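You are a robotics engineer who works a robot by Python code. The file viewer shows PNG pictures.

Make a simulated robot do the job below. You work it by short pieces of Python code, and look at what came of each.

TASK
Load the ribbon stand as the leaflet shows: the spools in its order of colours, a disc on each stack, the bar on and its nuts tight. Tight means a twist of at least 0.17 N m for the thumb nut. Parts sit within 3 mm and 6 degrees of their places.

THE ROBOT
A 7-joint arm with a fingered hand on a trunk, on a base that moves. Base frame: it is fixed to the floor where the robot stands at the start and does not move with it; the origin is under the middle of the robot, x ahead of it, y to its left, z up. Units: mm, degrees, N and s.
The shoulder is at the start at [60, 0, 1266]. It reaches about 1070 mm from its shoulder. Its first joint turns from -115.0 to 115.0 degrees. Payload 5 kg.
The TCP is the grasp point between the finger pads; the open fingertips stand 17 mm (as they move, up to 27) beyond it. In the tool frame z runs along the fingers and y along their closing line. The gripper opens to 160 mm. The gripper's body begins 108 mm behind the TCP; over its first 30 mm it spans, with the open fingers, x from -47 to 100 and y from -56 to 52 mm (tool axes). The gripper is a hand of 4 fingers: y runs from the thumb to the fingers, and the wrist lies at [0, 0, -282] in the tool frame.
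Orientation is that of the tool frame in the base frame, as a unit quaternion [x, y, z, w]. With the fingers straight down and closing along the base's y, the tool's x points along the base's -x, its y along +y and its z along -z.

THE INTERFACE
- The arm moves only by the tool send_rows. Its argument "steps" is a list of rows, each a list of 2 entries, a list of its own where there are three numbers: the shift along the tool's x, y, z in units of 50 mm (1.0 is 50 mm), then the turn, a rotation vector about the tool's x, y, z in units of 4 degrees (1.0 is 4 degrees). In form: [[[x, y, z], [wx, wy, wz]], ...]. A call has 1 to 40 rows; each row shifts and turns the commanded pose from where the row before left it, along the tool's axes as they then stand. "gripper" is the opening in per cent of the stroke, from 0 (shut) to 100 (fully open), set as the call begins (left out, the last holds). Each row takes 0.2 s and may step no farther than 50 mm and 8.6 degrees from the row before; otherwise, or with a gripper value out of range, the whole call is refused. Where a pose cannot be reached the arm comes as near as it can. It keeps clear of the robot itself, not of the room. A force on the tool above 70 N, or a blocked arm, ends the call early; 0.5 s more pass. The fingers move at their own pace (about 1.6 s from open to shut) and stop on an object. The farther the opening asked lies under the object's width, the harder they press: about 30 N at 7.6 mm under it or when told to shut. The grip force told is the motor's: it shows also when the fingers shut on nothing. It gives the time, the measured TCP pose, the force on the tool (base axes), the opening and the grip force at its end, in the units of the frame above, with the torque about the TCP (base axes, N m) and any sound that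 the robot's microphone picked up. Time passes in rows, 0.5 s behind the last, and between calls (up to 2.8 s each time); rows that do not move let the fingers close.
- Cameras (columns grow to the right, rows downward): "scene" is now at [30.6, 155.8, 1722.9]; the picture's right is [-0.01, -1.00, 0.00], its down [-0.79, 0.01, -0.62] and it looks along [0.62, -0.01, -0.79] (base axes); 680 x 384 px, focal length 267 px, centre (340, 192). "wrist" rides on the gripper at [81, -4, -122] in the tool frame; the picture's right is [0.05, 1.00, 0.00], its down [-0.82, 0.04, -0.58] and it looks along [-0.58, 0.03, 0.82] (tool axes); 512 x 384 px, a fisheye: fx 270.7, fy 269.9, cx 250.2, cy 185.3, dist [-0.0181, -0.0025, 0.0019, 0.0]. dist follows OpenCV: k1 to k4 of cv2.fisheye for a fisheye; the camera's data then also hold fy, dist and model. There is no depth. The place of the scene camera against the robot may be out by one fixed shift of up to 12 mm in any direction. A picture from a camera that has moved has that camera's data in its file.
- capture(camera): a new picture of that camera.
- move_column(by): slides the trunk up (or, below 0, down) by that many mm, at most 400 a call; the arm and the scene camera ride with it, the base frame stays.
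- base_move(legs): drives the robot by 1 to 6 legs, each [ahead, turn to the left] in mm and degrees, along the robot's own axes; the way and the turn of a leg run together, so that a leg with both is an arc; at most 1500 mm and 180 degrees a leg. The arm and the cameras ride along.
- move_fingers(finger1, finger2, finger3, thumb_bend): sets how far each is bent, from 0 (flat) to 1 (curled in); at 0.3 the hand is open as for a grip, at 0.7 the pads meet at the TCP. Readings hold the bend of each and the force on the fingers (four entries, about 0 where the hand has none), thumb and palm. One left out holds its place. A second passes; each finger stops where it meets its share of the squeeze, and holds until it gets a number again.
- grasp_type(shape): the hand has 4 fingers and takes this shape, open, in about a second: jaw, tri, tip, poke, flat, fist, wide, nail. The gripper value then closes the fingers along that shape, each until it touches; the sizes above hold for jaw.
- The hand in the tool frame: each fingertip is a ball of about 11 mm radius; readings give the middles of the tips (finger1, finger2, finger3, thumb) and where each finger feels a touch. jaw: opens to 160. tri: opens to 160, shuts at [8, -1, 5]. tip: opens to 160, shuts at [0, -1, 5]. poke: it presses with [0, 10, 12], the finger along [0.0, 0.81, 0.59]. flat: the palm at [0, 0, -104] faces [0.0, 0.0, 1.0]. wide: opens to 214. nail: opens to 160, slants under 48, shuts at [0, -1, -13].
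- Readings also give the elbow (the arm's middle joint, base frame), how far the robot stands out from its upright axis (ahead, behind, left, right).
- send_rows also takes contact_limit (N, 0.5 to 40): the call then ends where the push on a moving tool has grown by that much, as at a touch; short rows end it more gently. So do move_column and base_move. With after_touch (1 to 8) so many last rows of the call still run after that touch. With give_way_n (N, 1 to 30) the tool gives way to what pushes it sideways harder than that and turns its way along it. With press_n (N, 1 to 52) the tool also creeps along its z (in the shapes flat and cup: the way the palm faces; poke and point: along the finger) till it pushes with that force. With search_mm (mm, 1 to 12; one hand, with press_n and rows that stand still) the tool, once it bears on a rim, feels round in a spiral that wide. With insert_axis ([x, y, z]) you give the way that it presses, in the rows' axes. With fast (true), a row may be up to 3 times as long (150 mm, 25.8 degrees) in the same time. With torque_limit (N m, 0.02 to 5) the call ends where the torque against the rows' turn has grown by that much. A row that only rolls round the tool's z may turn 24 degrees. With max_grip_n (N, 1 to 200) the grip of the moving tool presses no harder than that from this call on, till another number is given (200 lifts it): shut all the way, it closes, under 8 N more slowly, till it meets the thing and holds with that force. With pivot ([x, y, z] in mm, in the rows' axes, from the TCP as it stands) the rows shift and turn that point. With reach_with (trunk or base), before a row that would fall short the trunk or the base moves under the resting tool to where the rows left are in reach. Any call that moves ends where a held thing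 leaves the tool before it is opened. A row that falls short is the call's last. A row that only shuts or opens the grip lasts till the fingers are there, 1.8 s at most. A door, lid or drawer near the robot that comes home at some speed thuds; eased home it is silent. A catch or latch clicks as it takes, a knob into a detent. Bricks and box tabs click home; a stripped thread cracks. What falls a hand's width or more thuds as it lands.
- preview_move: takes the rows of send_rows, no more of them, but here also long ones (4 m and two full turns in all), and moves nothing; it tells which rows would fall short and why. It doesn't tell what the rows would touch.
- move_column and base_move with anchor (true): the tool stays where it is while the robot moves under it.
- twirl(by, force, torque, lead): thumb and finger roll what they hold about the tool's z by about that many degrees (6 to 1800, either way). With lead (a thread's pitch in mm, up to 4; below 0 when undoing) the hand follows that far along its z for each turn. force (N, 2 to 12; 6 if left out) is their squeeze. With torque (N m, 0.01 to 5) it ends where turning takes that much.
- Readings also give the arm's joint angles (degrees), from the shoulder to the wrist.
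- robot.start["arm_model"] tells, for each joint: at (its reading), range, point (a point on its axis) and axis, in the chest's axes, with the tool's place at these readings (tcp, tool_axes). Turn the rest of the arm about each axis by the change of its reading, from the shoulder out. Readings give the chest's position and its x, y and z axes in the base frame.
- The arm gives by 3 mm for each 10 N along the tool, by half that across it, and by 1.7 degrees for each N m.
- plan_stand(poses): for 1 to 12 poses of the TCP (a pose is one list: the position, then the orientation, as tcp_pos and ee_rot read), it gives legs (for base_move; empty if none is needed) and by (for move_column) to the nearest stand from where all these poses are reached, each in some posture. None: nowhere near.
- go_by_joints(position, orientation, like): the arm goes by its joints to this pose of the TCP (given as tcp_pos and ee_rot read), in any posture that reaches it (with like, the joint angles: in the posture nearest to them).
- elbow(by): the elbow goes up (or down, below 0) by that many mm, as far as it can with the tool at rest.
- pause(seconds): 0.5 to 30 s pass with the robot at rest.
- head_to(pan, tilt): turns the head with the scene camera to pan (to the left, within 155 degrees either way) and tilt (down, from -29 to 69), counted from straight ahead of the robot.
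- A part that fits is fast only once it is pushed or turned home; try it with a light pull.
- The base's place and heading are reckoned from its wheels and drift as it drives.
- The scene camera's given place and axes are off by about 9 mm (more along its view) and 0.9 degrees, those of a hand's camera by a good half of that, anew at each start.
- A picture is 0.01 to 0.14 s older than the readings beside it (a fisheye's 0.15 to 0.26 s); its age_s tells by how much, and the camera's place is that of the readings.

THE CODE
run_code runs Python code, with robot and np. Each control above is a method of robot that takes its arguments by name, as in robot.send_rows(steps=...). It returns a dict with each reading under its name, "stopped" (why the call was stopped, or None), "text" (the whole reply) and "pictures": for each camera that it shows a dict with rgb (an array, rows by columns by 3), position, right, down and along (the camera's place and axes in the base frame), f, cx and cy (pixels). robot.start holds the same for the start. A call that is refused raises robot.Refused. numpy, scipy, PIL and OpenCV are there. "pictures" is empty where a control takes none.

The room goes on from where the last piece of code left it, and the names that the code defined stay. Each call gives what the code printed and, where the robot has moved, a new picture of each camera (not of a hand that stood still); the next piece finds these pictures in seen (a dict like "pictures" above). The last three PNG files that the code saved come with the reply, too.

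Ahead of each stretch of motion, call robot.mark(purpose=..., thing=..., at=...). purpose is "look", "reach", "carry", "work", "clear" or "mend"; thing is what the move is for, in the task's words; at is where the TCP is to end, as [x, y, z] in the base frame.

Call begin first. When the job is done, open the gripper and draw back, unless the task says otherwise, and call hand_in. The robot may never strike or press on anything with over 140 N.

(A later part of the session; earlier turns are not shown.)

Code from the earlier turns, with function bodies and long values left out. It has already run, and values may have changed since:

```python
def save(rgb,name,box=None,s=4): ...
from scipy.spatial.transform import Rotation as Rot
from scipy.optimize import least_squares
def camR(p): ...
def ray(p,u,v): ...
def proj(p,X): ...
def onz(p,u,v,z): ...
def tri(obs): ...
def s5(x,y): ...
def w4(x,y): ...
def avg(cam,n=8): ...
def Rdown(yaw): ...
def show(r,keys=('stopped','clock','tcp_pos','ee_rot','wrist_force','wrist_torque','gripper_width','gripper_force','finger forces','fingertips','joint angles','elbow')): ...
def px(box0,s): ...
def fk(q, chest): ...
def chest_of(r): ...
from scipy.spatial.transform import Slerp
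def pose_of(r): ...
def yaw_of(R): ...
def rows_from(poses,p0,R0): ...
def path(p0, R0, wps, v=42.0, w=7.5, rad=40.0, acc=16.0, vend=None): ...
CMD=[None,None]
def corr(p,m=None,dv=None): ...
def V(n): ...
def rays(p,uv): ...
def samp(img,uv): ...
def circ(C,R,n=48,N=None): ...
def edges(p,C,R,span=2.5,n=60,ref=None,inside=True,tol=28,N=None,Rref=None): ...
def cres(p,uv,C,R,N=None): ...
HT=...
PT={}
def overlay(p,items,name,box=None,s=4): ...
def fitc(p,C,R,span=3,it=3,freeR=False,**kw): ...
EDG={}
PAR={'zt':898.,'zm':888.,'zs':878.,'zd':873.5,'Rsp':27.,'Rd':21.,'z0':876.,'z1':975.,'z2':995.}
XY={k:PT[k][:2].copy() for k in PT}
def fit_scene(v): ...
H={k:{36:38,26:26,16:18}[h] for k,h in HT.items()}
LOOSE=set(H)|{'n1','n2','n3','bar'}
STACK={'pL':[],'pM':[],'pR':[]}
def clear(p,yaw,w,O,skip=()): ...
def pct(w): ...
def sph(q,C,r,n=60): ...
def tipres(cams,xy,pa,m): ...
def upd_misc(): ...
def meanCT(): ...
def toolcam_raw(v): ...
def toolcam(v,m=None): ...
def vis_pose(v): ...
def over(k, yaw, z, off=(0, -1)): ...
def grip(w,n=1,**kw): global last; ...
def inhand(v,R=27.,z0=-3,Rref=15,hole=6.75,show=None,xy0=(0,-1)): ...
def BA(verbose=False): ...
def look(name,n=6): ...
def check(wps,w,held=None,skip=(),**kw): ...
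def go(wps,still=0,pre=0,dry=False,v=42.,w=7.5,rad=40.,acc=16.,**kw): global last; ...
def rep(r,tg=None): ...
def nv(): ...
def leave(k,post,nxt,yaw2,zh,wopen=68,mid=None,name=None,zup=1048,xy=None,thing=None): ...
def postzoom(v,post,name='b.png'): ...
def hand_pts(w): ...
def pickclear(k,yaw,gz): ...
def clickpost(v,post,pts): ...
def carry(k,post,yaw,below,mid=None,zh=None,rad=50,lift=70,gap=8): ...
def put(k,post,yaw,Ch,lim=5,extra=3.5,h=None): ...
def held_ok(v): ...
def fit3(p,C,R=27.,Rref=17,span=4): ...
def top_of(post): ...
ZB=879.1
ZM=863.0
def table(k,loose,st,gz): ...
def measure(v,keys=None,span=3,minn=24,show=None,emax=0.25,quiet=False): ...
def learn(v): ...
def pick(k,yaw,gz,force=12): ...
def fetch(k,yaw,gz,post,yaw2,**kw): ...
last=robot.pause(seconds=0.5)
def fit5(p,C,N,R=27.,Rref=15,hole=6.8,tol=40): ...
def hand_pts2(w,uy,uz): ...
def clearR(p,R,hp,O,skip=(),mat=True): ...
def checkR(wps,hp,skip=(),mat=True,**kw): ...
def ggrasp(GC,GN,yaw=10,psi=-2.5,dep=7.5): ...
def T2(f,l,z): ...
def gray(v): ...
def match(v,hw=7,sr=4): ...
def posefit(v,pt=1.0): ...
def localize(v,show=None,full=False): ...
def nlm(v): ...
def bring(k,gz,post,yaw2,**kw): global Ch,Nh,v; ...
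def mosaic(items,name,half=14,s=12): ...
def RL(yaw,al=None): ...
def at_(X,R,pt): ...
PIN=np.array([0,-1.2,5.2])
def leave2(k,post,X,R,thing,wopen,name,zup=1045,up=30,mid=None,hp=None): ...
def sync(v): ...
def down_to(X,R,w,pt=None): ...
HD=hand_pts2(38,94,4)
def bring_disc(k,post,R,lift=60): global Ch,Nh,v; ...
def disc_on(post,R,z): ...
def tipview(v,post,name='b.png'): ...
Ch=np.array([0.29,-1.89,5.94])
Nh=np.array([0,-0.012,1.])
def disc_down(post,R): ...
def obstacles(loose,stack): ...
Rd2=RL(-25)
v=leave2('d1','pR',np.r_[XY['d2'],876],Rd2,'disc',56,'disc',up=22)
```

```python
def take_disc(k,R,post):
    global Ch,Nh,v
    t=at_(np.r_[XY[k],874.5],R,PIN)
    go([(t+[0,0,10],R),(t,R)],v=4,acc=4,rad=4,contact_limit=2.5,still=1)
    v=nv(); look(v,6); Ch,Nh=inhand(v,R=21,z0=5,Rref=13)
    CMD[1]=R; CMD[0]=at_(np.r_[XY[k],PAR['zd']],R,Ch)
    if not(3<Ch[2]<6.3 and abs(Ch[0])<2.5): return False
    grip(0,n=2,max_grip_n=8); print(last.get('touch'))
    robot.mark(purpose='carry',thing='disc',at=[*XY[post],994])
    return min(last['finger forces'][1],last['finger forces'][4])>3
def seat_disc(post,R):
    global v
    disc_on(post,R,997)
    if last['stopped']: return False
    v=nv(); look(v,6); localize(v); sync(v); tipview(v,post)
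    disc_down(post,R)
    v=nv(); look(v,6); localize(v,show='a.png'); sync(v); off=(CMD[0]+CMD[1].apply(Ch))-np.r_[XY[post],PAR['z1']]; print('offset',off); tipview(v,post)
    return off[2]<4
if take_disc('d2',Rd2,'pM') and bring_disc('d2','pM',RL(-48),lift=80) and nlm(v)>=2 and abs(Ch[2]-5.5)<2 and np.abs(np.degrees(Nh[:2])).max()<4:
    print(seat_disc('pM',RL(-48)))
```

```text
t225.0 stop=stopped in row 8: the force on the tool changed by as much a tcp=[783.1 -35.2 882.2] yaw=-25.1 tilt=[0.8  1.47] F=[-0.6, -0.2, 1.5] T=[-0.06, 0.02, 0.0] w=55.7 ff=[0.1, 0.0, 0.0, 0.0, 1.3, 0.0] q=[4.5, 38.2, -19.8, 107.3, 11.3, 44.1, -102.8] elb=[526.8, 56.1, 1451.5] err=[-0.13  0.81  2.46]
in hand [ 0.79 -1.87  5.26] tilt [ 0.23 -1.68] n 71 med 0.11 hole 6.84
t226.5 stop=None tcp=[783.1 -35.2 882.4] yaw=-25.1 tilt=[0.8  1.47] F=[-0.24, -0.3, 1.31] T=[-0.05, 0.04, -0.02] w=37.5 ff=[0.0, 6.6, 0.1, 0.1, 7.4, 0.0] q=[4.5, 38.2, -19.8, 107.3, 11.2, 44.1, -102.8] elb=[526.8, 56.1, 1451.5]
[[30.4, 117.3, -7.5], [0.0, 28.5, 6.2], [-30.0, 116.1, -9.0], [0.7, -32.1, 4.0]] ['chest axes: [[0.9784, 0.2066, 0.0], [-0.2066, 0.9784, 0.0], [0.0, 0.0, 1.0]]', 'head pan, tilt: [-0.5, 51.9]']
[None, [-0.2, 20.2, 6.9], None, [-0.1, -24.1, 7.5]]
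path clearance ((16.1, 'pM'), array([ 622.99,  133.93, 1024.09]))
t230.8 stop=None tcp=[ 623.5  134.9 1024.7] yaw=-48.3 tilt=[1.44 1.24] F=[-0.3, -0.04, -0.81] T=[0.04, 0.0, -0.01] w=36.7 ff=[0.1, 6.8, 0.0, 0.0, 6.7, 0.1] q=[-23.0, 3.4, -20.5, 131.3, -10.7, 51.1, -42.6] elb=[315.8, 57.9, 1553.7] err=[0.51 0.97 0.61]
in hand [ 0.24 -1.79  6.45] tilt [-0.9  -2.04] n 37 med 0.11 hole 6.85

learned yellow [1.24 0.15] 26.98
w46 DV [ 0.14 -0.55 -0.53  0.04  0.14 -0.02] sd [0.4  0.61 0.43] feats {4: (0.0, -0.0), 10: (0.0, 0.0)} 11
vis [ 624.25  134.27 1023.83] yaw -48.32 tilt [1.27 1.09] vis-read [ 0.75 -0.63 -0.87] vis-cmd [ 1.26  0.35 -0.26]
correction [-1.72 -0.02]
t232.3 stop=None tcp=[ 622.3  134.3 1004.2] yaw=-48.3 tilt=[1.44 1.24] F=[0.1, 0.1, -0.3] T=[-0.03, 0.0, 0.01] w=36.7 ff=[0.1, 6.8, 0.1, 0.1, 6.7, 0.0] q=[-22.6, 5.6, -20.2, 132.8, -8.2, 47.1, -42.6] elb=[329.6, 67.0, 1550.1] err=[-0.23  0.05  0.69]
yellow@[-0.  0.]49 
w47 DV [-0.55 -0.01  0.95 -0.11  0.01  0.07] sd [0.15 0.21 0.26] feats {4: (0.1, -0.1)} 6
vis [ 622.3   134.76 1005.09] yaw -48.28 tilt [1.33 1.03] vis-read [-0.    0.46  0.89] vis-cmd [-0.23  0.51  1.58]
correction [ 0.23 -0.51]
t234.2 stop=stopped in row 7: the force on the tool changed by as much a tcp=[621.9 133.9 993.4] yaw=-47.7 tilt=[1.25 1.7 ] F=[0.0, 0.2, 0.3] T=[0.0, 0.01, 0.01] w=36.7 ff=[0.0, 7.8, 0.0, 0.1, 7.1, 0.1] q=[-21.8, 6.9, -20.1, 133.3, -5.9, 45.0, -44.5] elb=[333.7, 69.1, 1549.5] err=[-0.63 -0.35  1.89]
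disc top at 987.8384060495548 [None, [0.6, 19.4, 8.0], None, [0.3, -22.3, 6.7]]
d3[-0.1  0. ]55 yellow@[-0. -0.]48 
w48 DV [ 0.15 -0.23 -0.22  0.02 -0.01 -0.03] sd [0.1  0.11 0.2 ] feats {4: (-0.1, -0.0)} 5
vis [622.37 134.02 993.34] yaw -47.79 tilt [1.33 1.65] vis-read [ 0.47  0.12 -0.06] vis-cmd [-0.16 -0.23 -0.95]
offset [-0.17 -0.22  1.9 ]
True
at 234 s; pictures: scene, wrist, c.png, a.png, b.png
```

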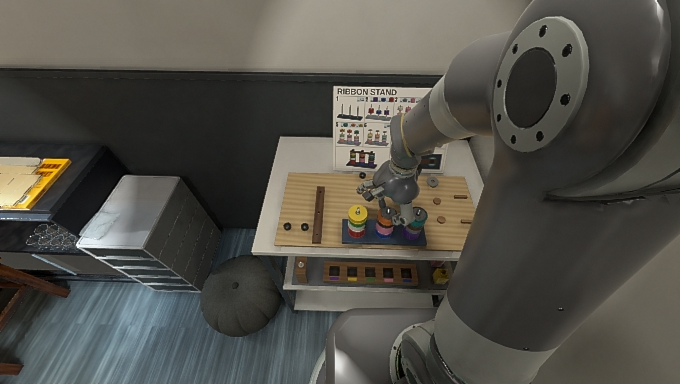

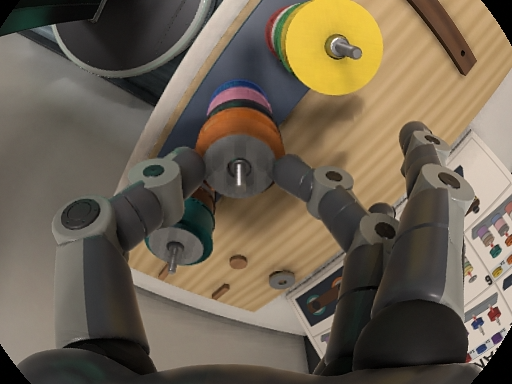

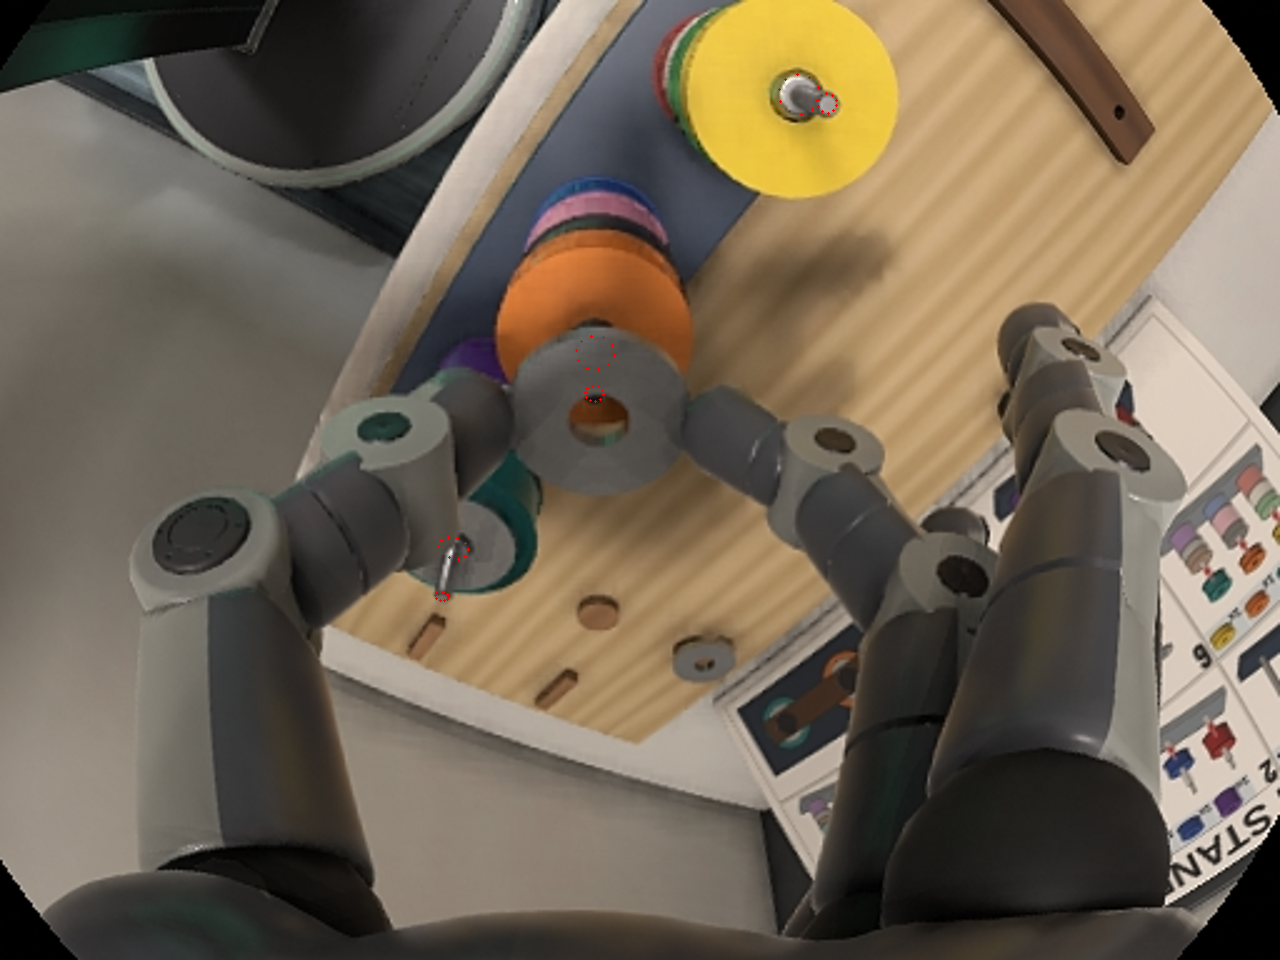

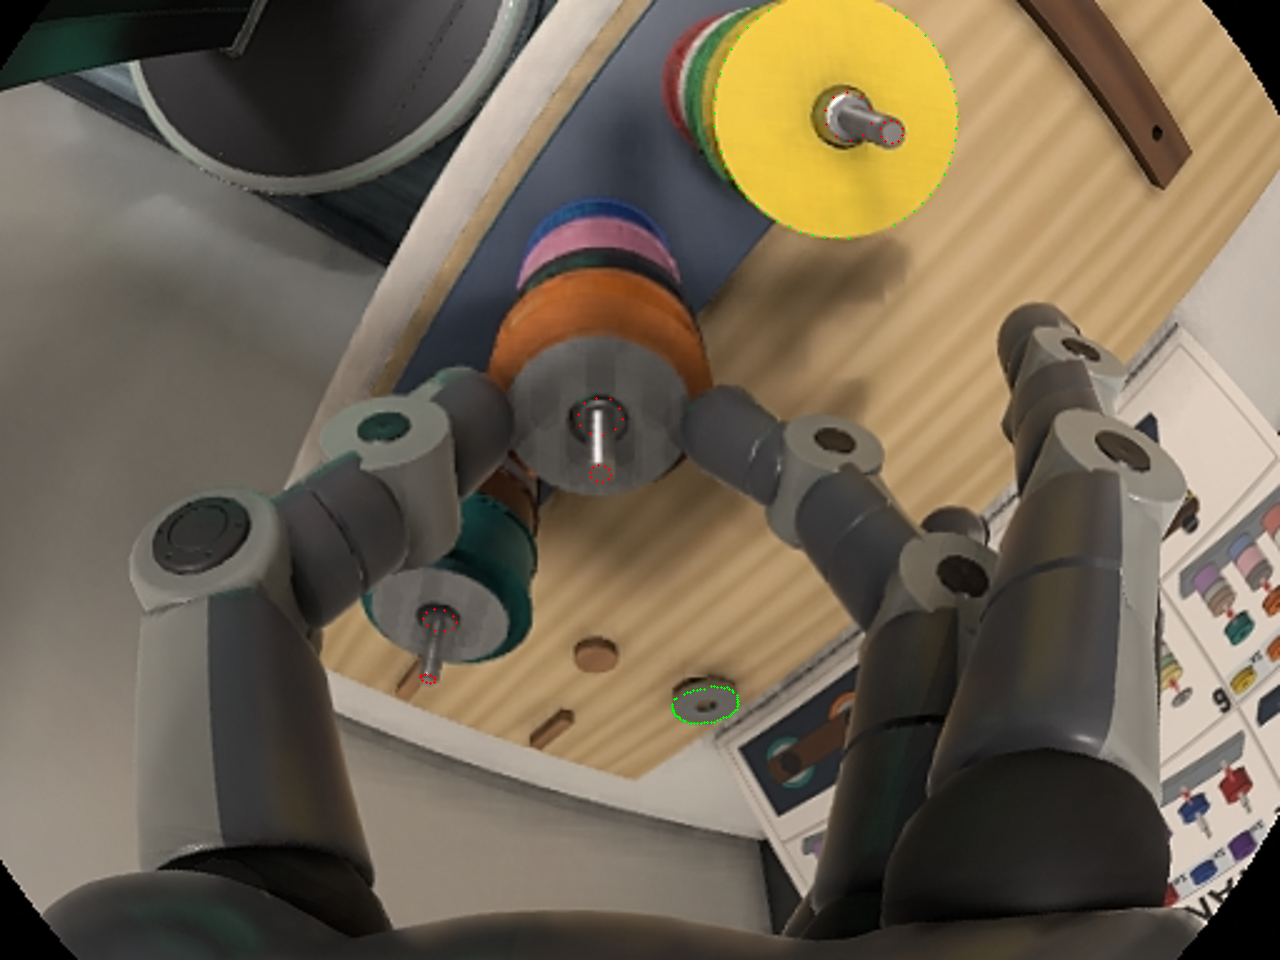

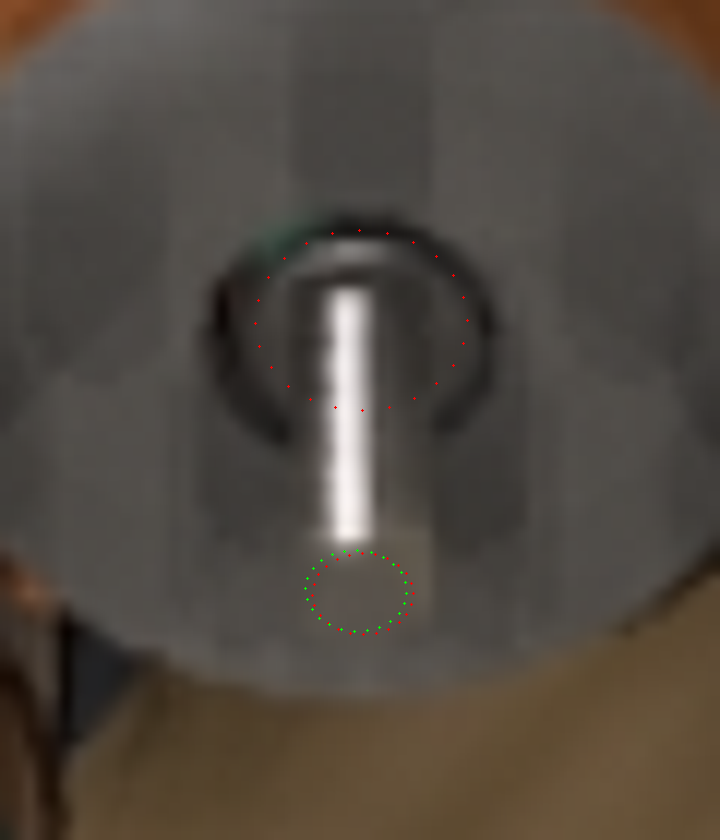

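```python
Rd3=RL(12); print(clearR(at_(np.r_[XY['d3'],876],Rd3,PIN),Rd3,HD,obstacles(LOOSE,STACK),('d3',),mat=False))
v=leave2('d2','pM',np.r_[XY['d3'],876],Rd3,'disc',56,'disc',up=22)
if v and nlm(v)>=1 and take_disc('d3',Rd3,'pL') and bring_disc('d3','pL',RL(5),lift=80) and nlm(v)>=2 and abs(Ch[2]-5.5)<2 and np.abs(np.degrees(Nh[:2])).max()<4:
    print(seat_disc('pL',RL(5)))
```

```text
(25.8, 'leaf')
path clearance ((17.5, 'd3'), array([862.36, -19.31, 903.24]))
t235.7 stop=None tcp=[622.  133.9 993.2] yaw=-47.9 tilt=[1.31 1.55] F=[0.23, -0.09, 0.49] T=[-0.01, 0.0, 0.02] w=55.6 ff=[0.1, 0.1, 0.1, 0.0, 0.0, 0.1] q=[-21.9, 6.9, -20.1, 133.3, -5.9, 45.0, -44.5] elb=[333.7, 69.1, 1549.5]
[[30.0, 120.8, -11.5], [0.5, 39.2, 6.7], [-30.0, 124.9, -15.8], [0.4, -41.1, 5.2]] ['chest axes: [[0.9784, 0.2066, 0.0], [-0.2066, 0.9784, -0.0001], [0.0, 0.0001, 1.0]]', 'head pan, tilt: [-0.5, 51.9]']
t239.6 stop=None tcp=[863.5 -19.8 905.8] yaw=11.8 tilt=[-0.34  2.15] F=[0.09, 0.1, 0.22] T=[0.0, -0.01, 0.01] w=55.5 ff=[0.0, 0.0, 0.0, 0.0, 0.1, 0.1] q=[9.3, 43.7, -12.1, 89.9, -1.3, 56.6, -132.5] elb=[554.0, 37.9, 1420.1] err=[ 1.14 -0.49  2.56]

w49 DV [0. 0. 0. 0. 0. 0.] sd [1. 1. 1.] feats {} 0
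vis [863.55 -19.54 905.5 ] yaw 11.84 tilt [-0.29  1.96] vis-read [ 0.05  0.26 -0.3 ] vis-cmd [ 1.19 -0.23  2.26]
at 240 s; pictures: scene, wrist, a.png
```

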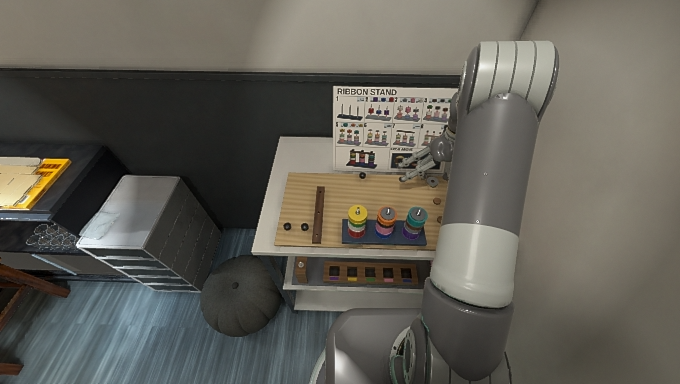

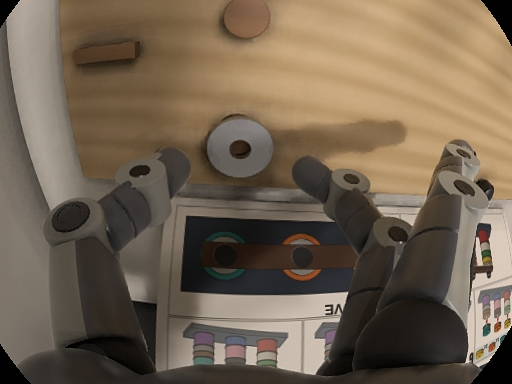

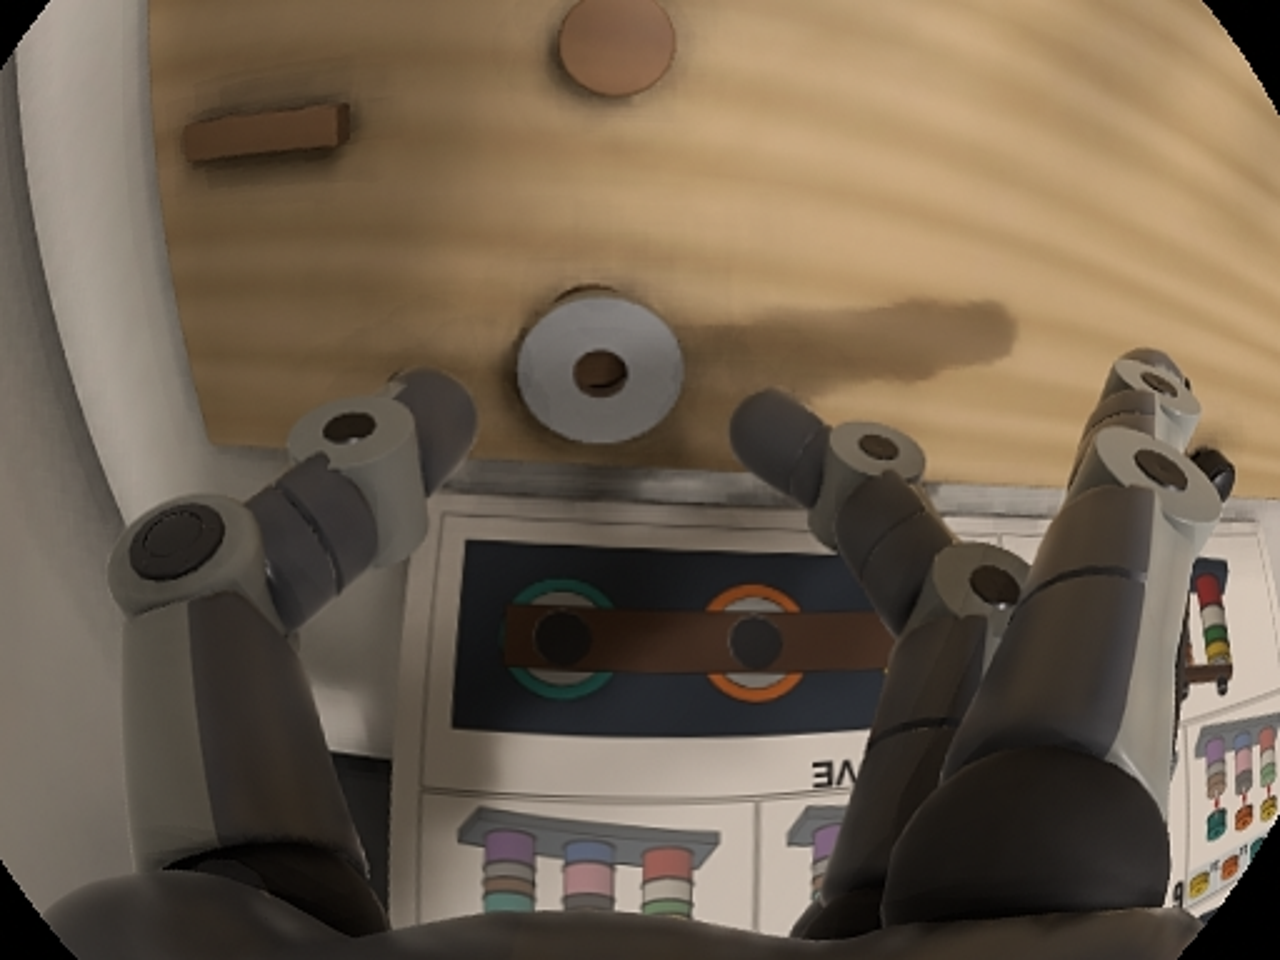

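```python
Cq,Nq=inhand(v,R=21,z0=29.5,Rref=13,xy0=(1,-2),show='b.png'); pv,Rv=vis_pose(v); print(pv+Rv.apply(Cq),XY['d3'])
```

```text
in hand [ 1.78 -2.08 28.01] tilt [-4.75 -3.54] n 60 med 0.16 hole 7.21
[862.1  -20.98 877.43] [862.57 -20.31]
at 240 s; pictures: b.png
```

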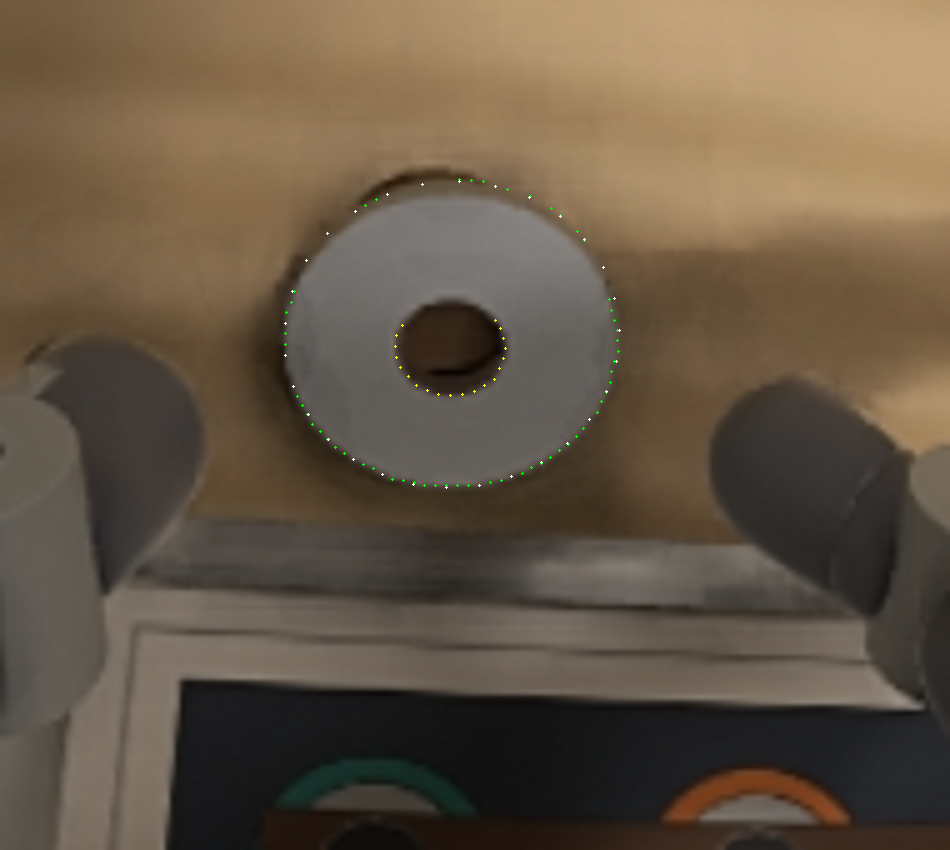

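```python
C1,R_,uv,e=fitc(V(v),np.r_[XY['d3']+[0.6,-0.7],876],21,span=2,Rref=13,tol=16,freeR=True); print(C1,R_,len(uv),e)
if e<0.25 and abs(R_-21)<0.5:
    EDG[v,'d3','d']=uv; posefit(v); sync(v)
    t=at_(np.r_[XY['d3'],874.5],Rd3,PIN)
    go([(t+[0,0,10],Rd3),(t,Rd3)],v=4,acc=4,rad=4,contact_limit=2.5,still=1)
    v=nv(); look(v,6); Ch,Nh=inhand(v,R=21,z0=5,Rref=13,show='b.png')
```

```text
[863.92 -20.74 876.  ] 21.109797743447476 34 0.12478269177235823
vis [862.66 -19.02 904.68] yaw 11.86 tilt [-0.35  1.98] vis-read [-0.84  0.78 -1.12] vis-cmd [-0.89  0.53 -0.82]
t241.8 stop=stopped in row 8: the force on the tool changed by as much a tcp=[862.6 -18.8 881.8] yaw=12.3 tilt=[-0.33  2.04] F=[-0.9, 0.0, 1.5] T=[-0.09, -0.01, -0.05] w=55.5 ff=[0.0, 0.0, 0.1, 0.1, 0.9, 0.0] q=[9.9, 45.7, -11.3, 90.0, -0.4, 53.9, -132.3] elb=[564.9, 35.9, 1412.9] err=[0.24 0.51 2.06]
in hand [-0.01 -0.92  5.6 ] tilt [ 0.02 -2.09] n 68 med 0.15 hole 6.88
at 242 s; pictures: scene, wrist, b.png
```

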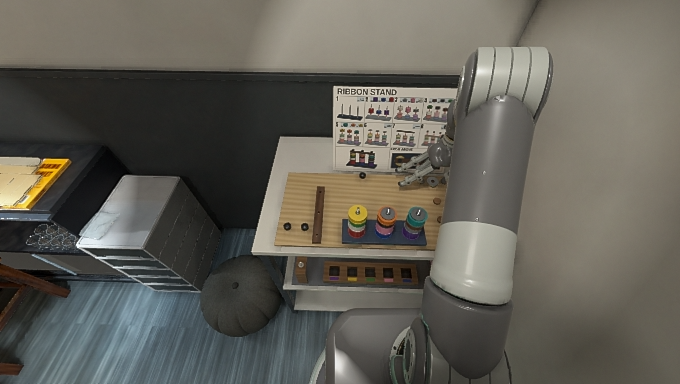

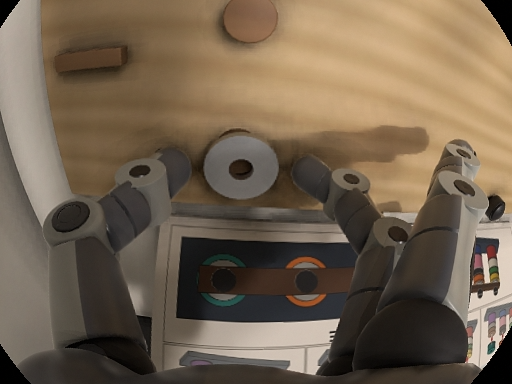

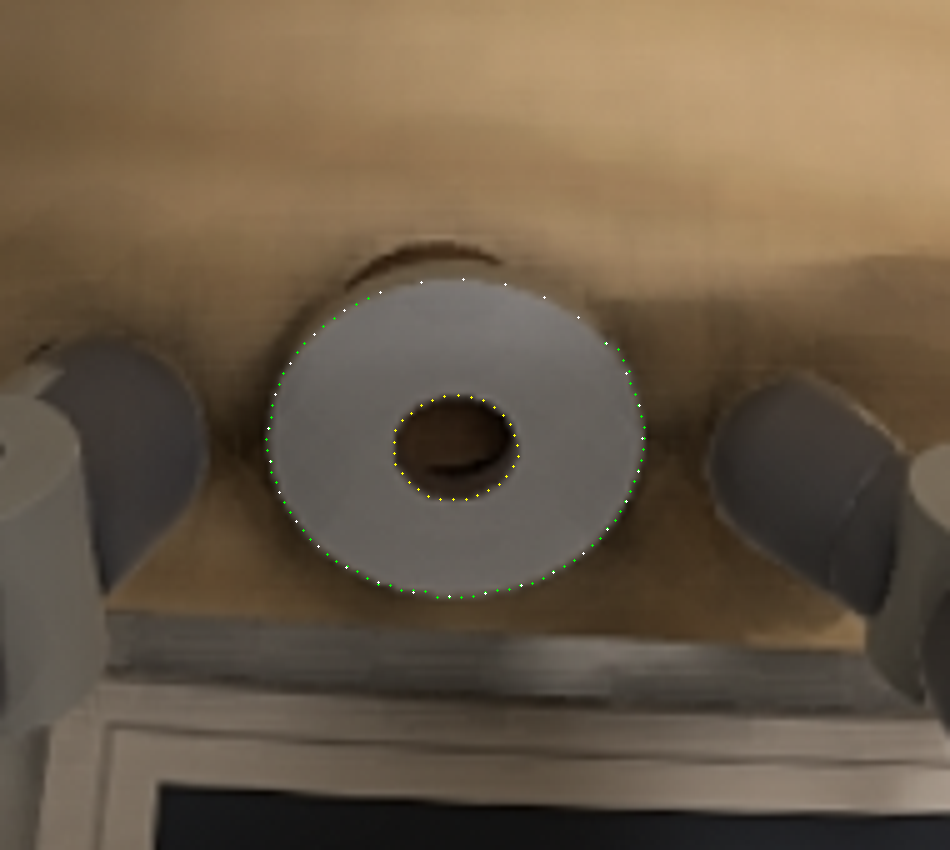

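```python
CMD[1]=Rd3; CMD[0]=at_(np.r_[XY['d3'],PAR['zd']],Rd3,Ch)
grip(0,n=2,max_grip_n=8); print(last.get('touch'))
robot.mark(purpose='carry',thing='disc',at=[*XY['pL'],994])
if min(last['finger forces'][1],last['finger forces'][4])>3 and bring_disc('d3','pL',RL(-10),lift=80) and nlm(v)>=2 and abs(Ch[2]-5.5)<2 and np.abs(np.degrees(Nh[:2])).max()<4:
    print(seat_disc('pL',RL(-10)))
```

```text
t243.5 stop=None tcp=[861.6 -19.4 881.7] yaw=12.3 tilt=[-0.33  2.04] F=[0.1, -0.16, 0.45] T=[-0.03, -0.02, -0.04] w=36.4 ff=[0.1, 6.9, 0.0, 0.0, 7.7, 0.0] q=[9.9, 45.6, -11.3, 90.2, -0.4, 53.8, -132.3] elb=[562.0, 36.3, 1412.4]
[[30.0, 108.4, -2.9], [-0.2, 26.8, 6.3], [-29.7, 110.3, -3.1], [0.0, -31.9, 4.0]] ['chest axes: [[0.9784, 0.2066, 0.0], [-0.2066, 0.9784, 0.0], [0.0, 0.0, 1.0]]', 'head pan, tilt: [-0.5, 51.9]']
[None, [-1.1, 19.7, 8.1], None, [-0.5, -22.7, 6.8]]
path clearance ((16.4, 'pL'), array([ 606.71,  217.82, 1024.4 ]))
t248.4 stop=None tcp=[ 607.1  217.2 1024.1] yaw=-9.6 tilt=[0.41 2.15] F=[-0.35, -0.28, -0.73] T=[-0.01, 0.0, 0.01] w=35.9 ff=[0.1, 6.5, 0.1, 0.0, 6.5, 0.1] q=[-22.4, 5.4, -8.0, 128.9, -10.2, 51.8, -70.1] elb=[322.7, 70.9, 1548.3] err=[ 0.39 -0.62 -0.3 ]
in hand [-1.57 -1.92  6.49] tilt [ 0.62 -2.4 ] n 44 med 0.12 hole 6.86

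w51 DV [ 0.84  0.9   0.72 -0.19  0.49  0.08] sd [0.25 0.48 0.3 ] feats {0: (-0.0, 0.2), 1: (0.3, 0.2), 3: (-0.1, -0.0), 4: (-0.2, -0.2), 5: (0.0, -0.0), 12: (0.2, -0.2)} 19
vis [ 606.26  218.18 1024.18] yaw -9.64 tilt [-0.09  1.9 ] vis-read [-0.84  0.98  0.08] vis-cmd [-0.46  0.36 -0.22]
correction [-0.91  0.87]
t250.0 stop=None tcp=[ 605.8  218.4 1003. ] yaw=-10.1 tilt=[0.51 1.91] F=[-0.4, -0.1, -0.1] T=[-0.01, 0.02, -0.01] w=35.9 ff=[0.0, 6.4, 0.0, 0.0, 6.6, 0.0] q=[-22.3, 7.6, -7.7, 129.9, -8.5, 48.0, -68.8] elb=[336.9, 82.0, 1546.9] err=[ 0.46 -0.65 -0.55]

w52 DV [ 0.03  1.58  0.82 -0.17 -0.01 -0.03] sd [0.21 0.54 0.3 ] feats {0: (-0.1, -0.1), 1: (0.2, 0.3), 3: (-0.8, -0.0), 4: (-0.3, -0.3), 5: (-0.1, 0.0), 12: (0.2, -0.1)} 17
vis [ 605.96  220.41 1003.94] yaw -10.18 tilt [0.42 1.9 ] vis-read [0.16 2.01 0.94] vis-cmd [0.61 1.36 0.39]
correction [-0.61 -1.36]
t251.7 stop=stopped in row 6: the force on the tool changed by as much a tcp=[603.6 218.7 995. ] yaw=-10.1 tilt=[0.54 2.25] F=[0.7, 0.8, 1.7] T=[0.03, 0.0, 0.01] w=36.0 ff=[0.1, 8.0, 0.1, 0.0, 6.6, 0.0] q=[-22.1, 8.3, -7.6, 130.6, -7.7, 46.3, -68.8] elb=[341.1, 84.4, 1546.1] err=[-1.74 -0.35  3.45]
disc top at 989.4482168969597 [None, [-1.4, 19.9, 8.9], None, [-0.8, -22.0, 8.0]]

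w53 DV [ 1.09  0.95  0.84 -0.08  0.07 -0.17] sd [0.22 0.61 0.3 ] feats {0: (-0.1, 0.0), 1: (0.3, 0.4), 3: (-0.8, -0.0), 4: (-0.3, -0.4), 5: (-0.0, -0.0), 12: (0.2, -0.1)} 15
vis [605.3  219.35 995.73] yaw -10.17 tilt [0.45 2.04] vis-read [1.7  0.65 0.73] vis-cmd [-0.05  0.3  -0.21]
offset [-0.05  0.3   4.24]
False
at 252 s; pictures: scene, wrist, c.png, a.png, b.png
```

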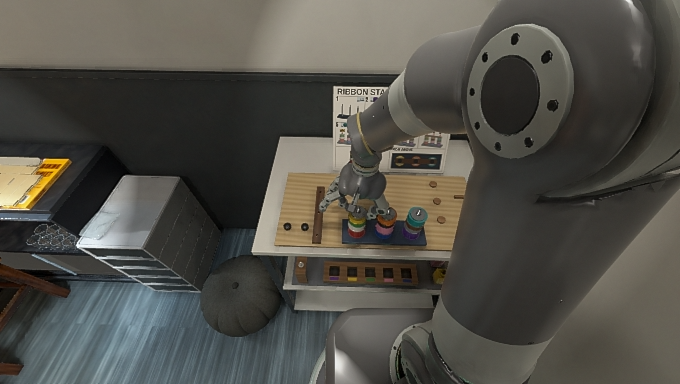

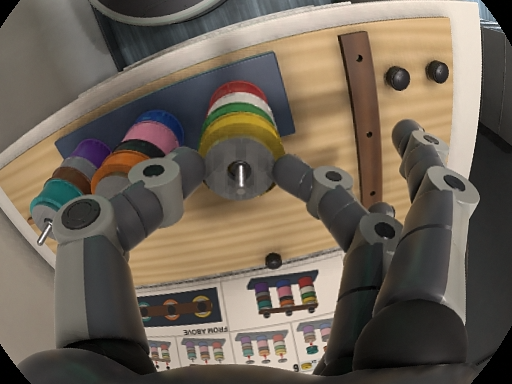

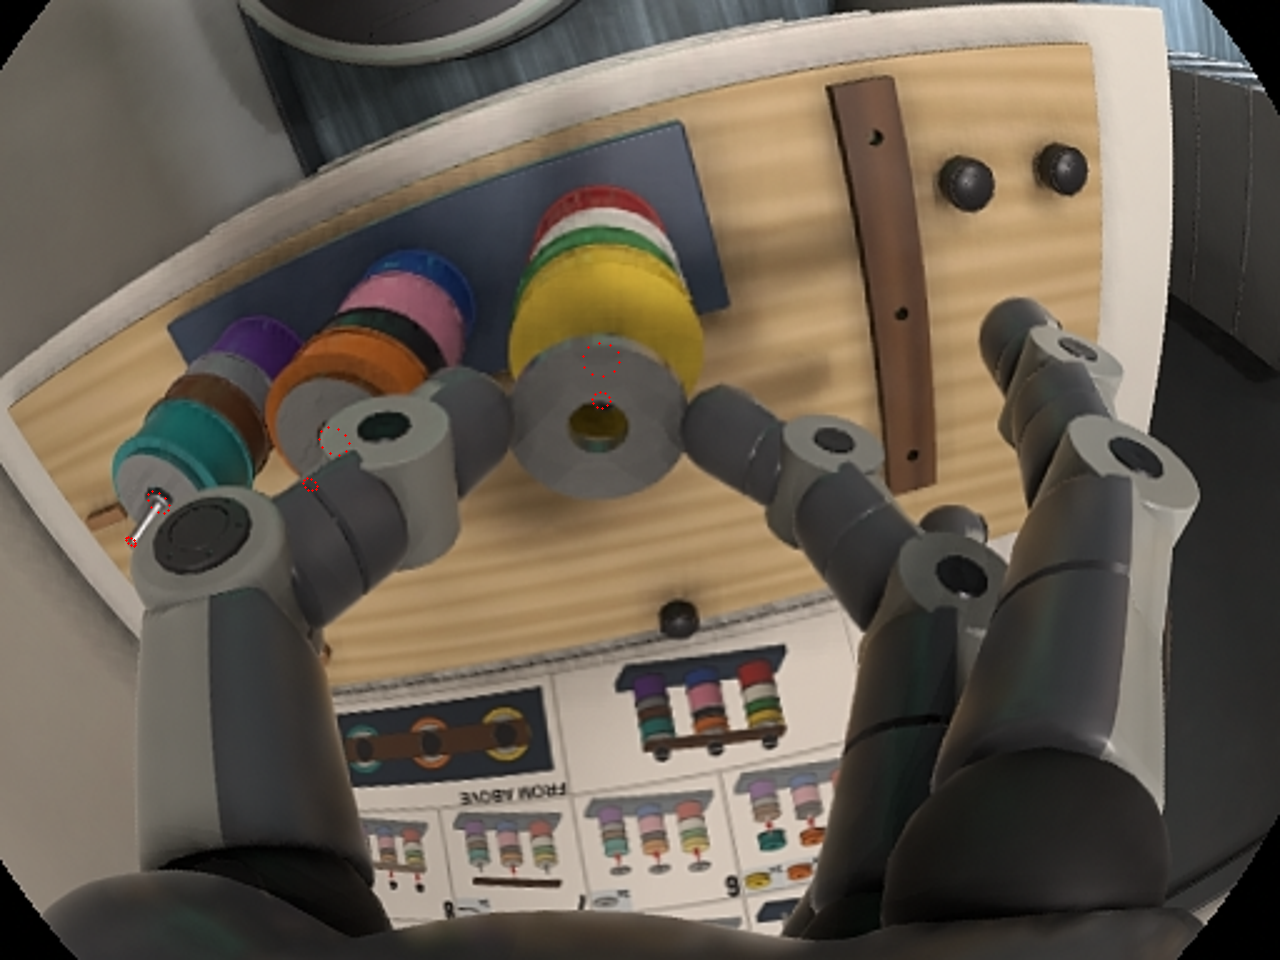

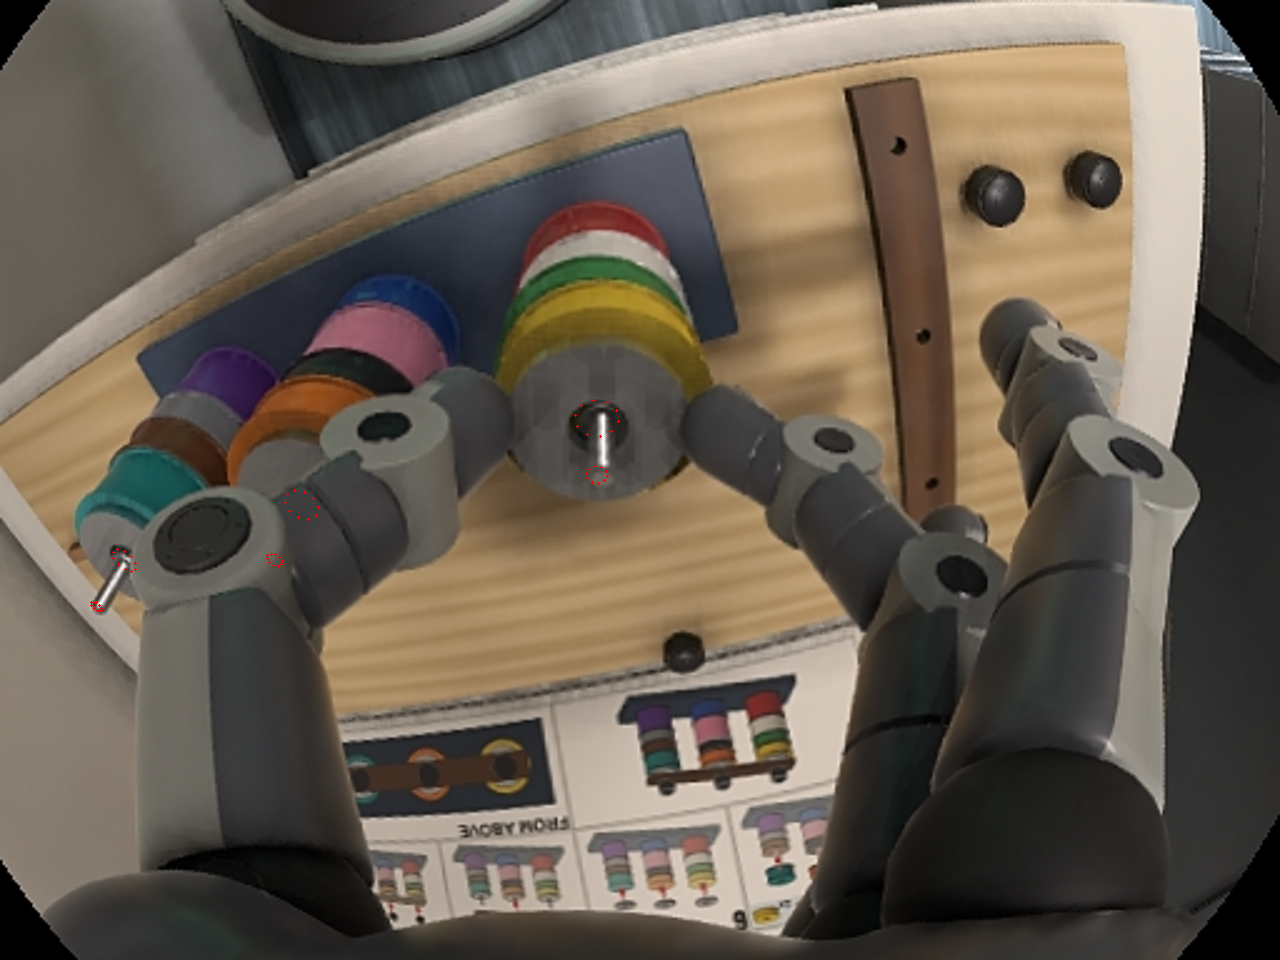

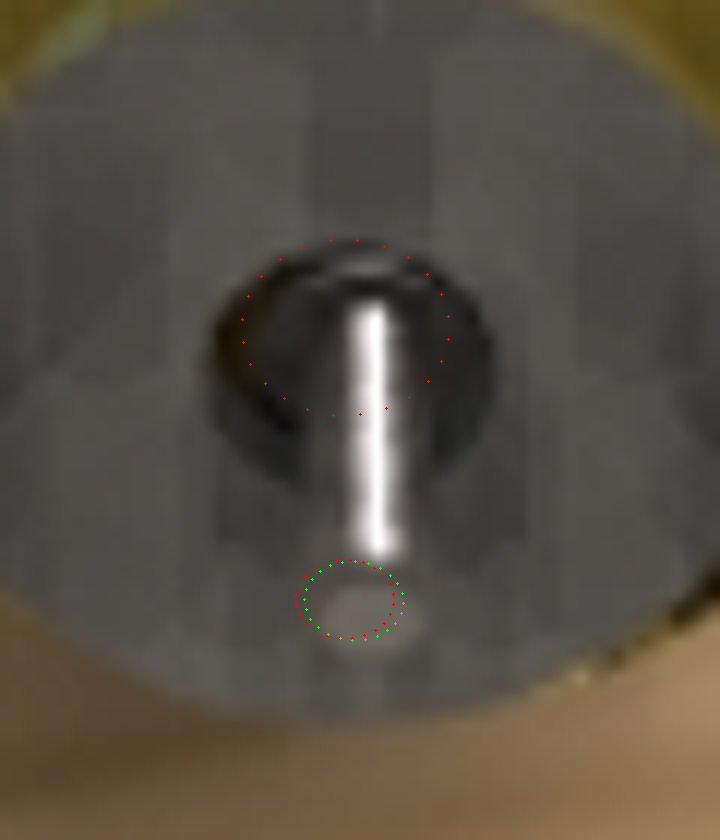

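```python
q=toolcam(v); o,dd=ray(q,*px((210,140),12)(368,620)); ztip=(vis_pose(v)[0][2]-PAR['z2']); X=o+dd*(ztip-o[2])/dd[2]
Rv=vis_pose(v)[1]; dlt=Rv.apply(X-Ch)[:2]; print(X,dlt)
R=RL(-10); z0=CMD[0][2]; zr=last['tcp_pos'][2]; t=CMD[0]+np.r_[dlt,0]
go([(t+[0,0,0.2],R),(t+[0,0,-5],R)],v=1.2,acc=1.5,rad=0.3,contact_limit=2.0)
CMD[0]=np.r_[t[:2],z0+last['tcp_pos'][2]-zr]
v=nv(); look(v,6); localize(v); sync(v); print('offset',(CMD[0]+CMD[1].apply(Ch))-np.r_[XY['pL'],PAR['z1']]); tipview(v,'pL')
```

```text
[ -2.75  -0.56 -11.04] [1.27 0.51]
t253.2 stop=stopped in row 5: the force on the tool changed by as much a tcp=[606.5 219.  995.3] yaw=-10.1 tilt=[0.54 2.25] F=[0.6, -0.1, 0.2] T=[0.04, 0.01, 0.01] w=36.0 ff=[0.0, 8.1, 0.0, 0.0, 6.9, 0.0] q=[-22.1, 8.5, -7.6, 130.3, -7.7, 46.4, -68.8] elb=[341.5, 86.1, 1546.8] err=[-0.06 -0.85  4.57]

w54 DV [ 0.18  1.91  0.   -0.16  0.15 -0.11] sd [0.23 0.43 0.27] feats {0: (-0.1, -0.0), 1: (0.1, 0.4), 4: (-0.2, -0.3), 5: (-0.1, 0.0), 12: (0.2, -0.2)} 16
vis [606.14 220.02 995.94] yaw -10.19 tilt [0.4  1.95] vis-read [-0.36  1.02  0.64] vis-cmd [-0.43  0.16 -0.09]
offset [0.8  0.98 4.45]
at 253 s; pictures: scene, wrist, b.png
```

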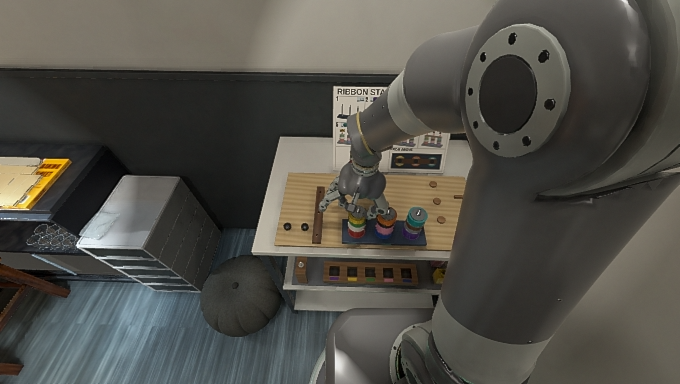

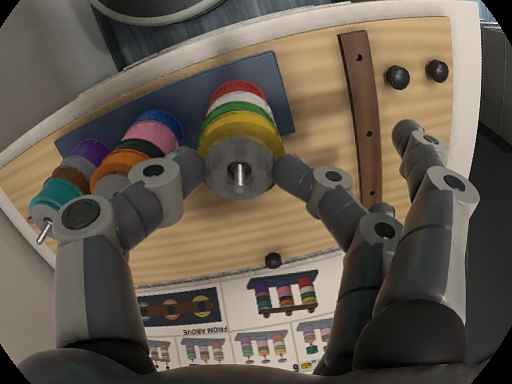

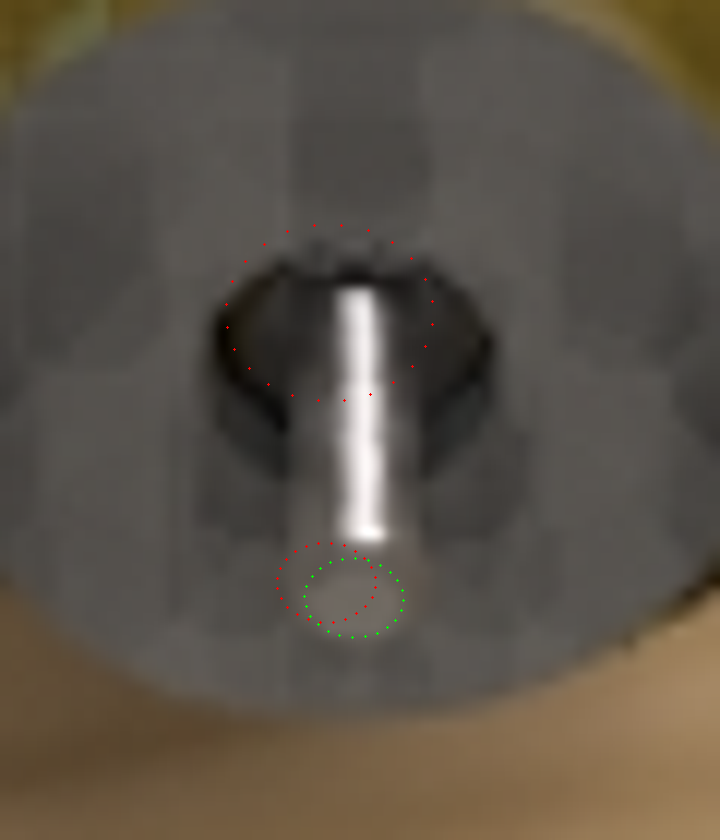

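```python
def darkhole(vv,X,R=3.7,span=2.5):
    p=V(vv); C=np.array(X,float)
    for sp in(span,1.5):
        uv=edges(p,C,R,span=sp,n=30,inside=False,Rref=7,tol=30)
        if len(uv)<12: return None
        s=least_squares(lambda x:cres(p,uv,np.r_[x[:2],C[2]],x[2]),np.r_[C[:2],R],loss='cauchy',f_scale=0.3); C[:2]=s.x[:2]; R=s.x[2]
    return C,R,uv,np.median(np.abs(s.fun))
BH={}
for k in('b0','b1','b2'):
    ob=[]
    for vv in('w2','w5','w16','w17','w18','w20','w29','w30','w31','w51','w53','w22','w32'):
        u=proj(V(vv),np.r_[PT[k][:2],874])[0]
        if not(10<u[0]<500 and 8<u[1]<300): continue
        r_=darkhole(vv,np.r_[PT[k][:2],874])
        if r_ and r_[3]<0.2 and 3.2<r_[1]<4.5 and len(r_[2])>20: ob.append((V(vv),*proj(V(vv),r_[0])[0])); print(k,vv,r_[0][:2],round(r_[1],2),end='; ')
    BH[k],e=tri(ob); print('\n',k,BH[k],e)
print(np.linalg.norm(BH['b0']-BH['b1']),np.linalg.norm(BH['b2']-BH['b1']))
def barrect(z,hw=14,hl=106):
    c=(BH['b0']+BH['b2'])[:2]/2; u=(BH['b0']-BH['b2'])[:2]; u/=np.linalg.norm(u); w=np.array([-u[1],u[0]])
    return np.array([np.r_[c+u*a_+w*b_,z] for a_ in np.linspace(-hl,hl,60) for b_ in(-hw,hw)]+[np.r_[c+u*a_+w*b_,z] for a_ in(-hl,hl) for b_ in np.linspace(-hw,hw,9)])
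zb=np.mean([BH[k][2] for k in BH])
overlay(V('w30'),[(proj(V('w30'),barrect(zb)),(0,255,0)),(proj(V('w30'),barrect(863)),(255,0,0))],'a.png',(20,0,260,250),6)
overlay(V('w20'),[(proj(V('w20'),barrect(zb)),(0,255,0)),(proj(V('w20'),barrect(863)),(255,0,0))],'b.png',(280,0,390,100),9)
```

```text
b0 w2 [735.03 365.87] 3.37; b0 w5 [734.9  366.58] 3.35; b0 w16 [734.75 366.41] 3.52; b0 w18 [735.01 367.65] 3.48; b0 w20 [735.   366.24] 3.69; b0 w29 [734.72 366.26] 3.54; b0 w30 [734.77 367.3 ] 3.48; b0 w31 [734.72 366.22] 3.56; b0 w51 [734.73 366.23] 3.35; b0 w53 [734.91 366.38] 3.51; b0 w22 [735.38 365.41] 3.44; b0 w32 [734.9  365.88] 3.54; 
 b0 [735.31 366.66 873.1 ] [0.1, 0.3, 0.1, 0.3, 0.2, 0.1, 0.0, 0.1, 0.1, 0.3, 0.0, 0.1]
b1 w2 [651.75 350.31] 3.35; b1 w5 [651.56 350.75] 3.36; b1 w16 [651.89 350.69] 3.7; b1 w17 [651.64 350.78] 3.35; b1 w18 [652.13 351.95] 3.43; b1 w29 [651.73 350.54] 3.35; b1 w31 [651.66 350.5 ] 3.34; b1 w51 [652.03 350.9 ] 3.23; b1 w53 [652.06 350.92] 3.32; 
 b1 [651.97 350.95 873.32] [0.2, 0.2, 0.2, 0.1, 0.3, 0.2, 0.2, 0.4, 0.4]
b2 w2 [568.31 334.68] 3.3; b2 w17 [568.32 334.5 ] 3.7; b2 w30 [568.6  336.32] 3.46; b2 w51 [568.73 335.3 ] 3.43; b2 w53 [568.79 335.2 ] 3.56; 
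 b2 [568.52 335.29 873.25] [0.3, 0.6, 0.3, 0.4, 0.4]
84.79998680526103 84.90549576345367
at 253 s; pictures: a.png, b.png
```

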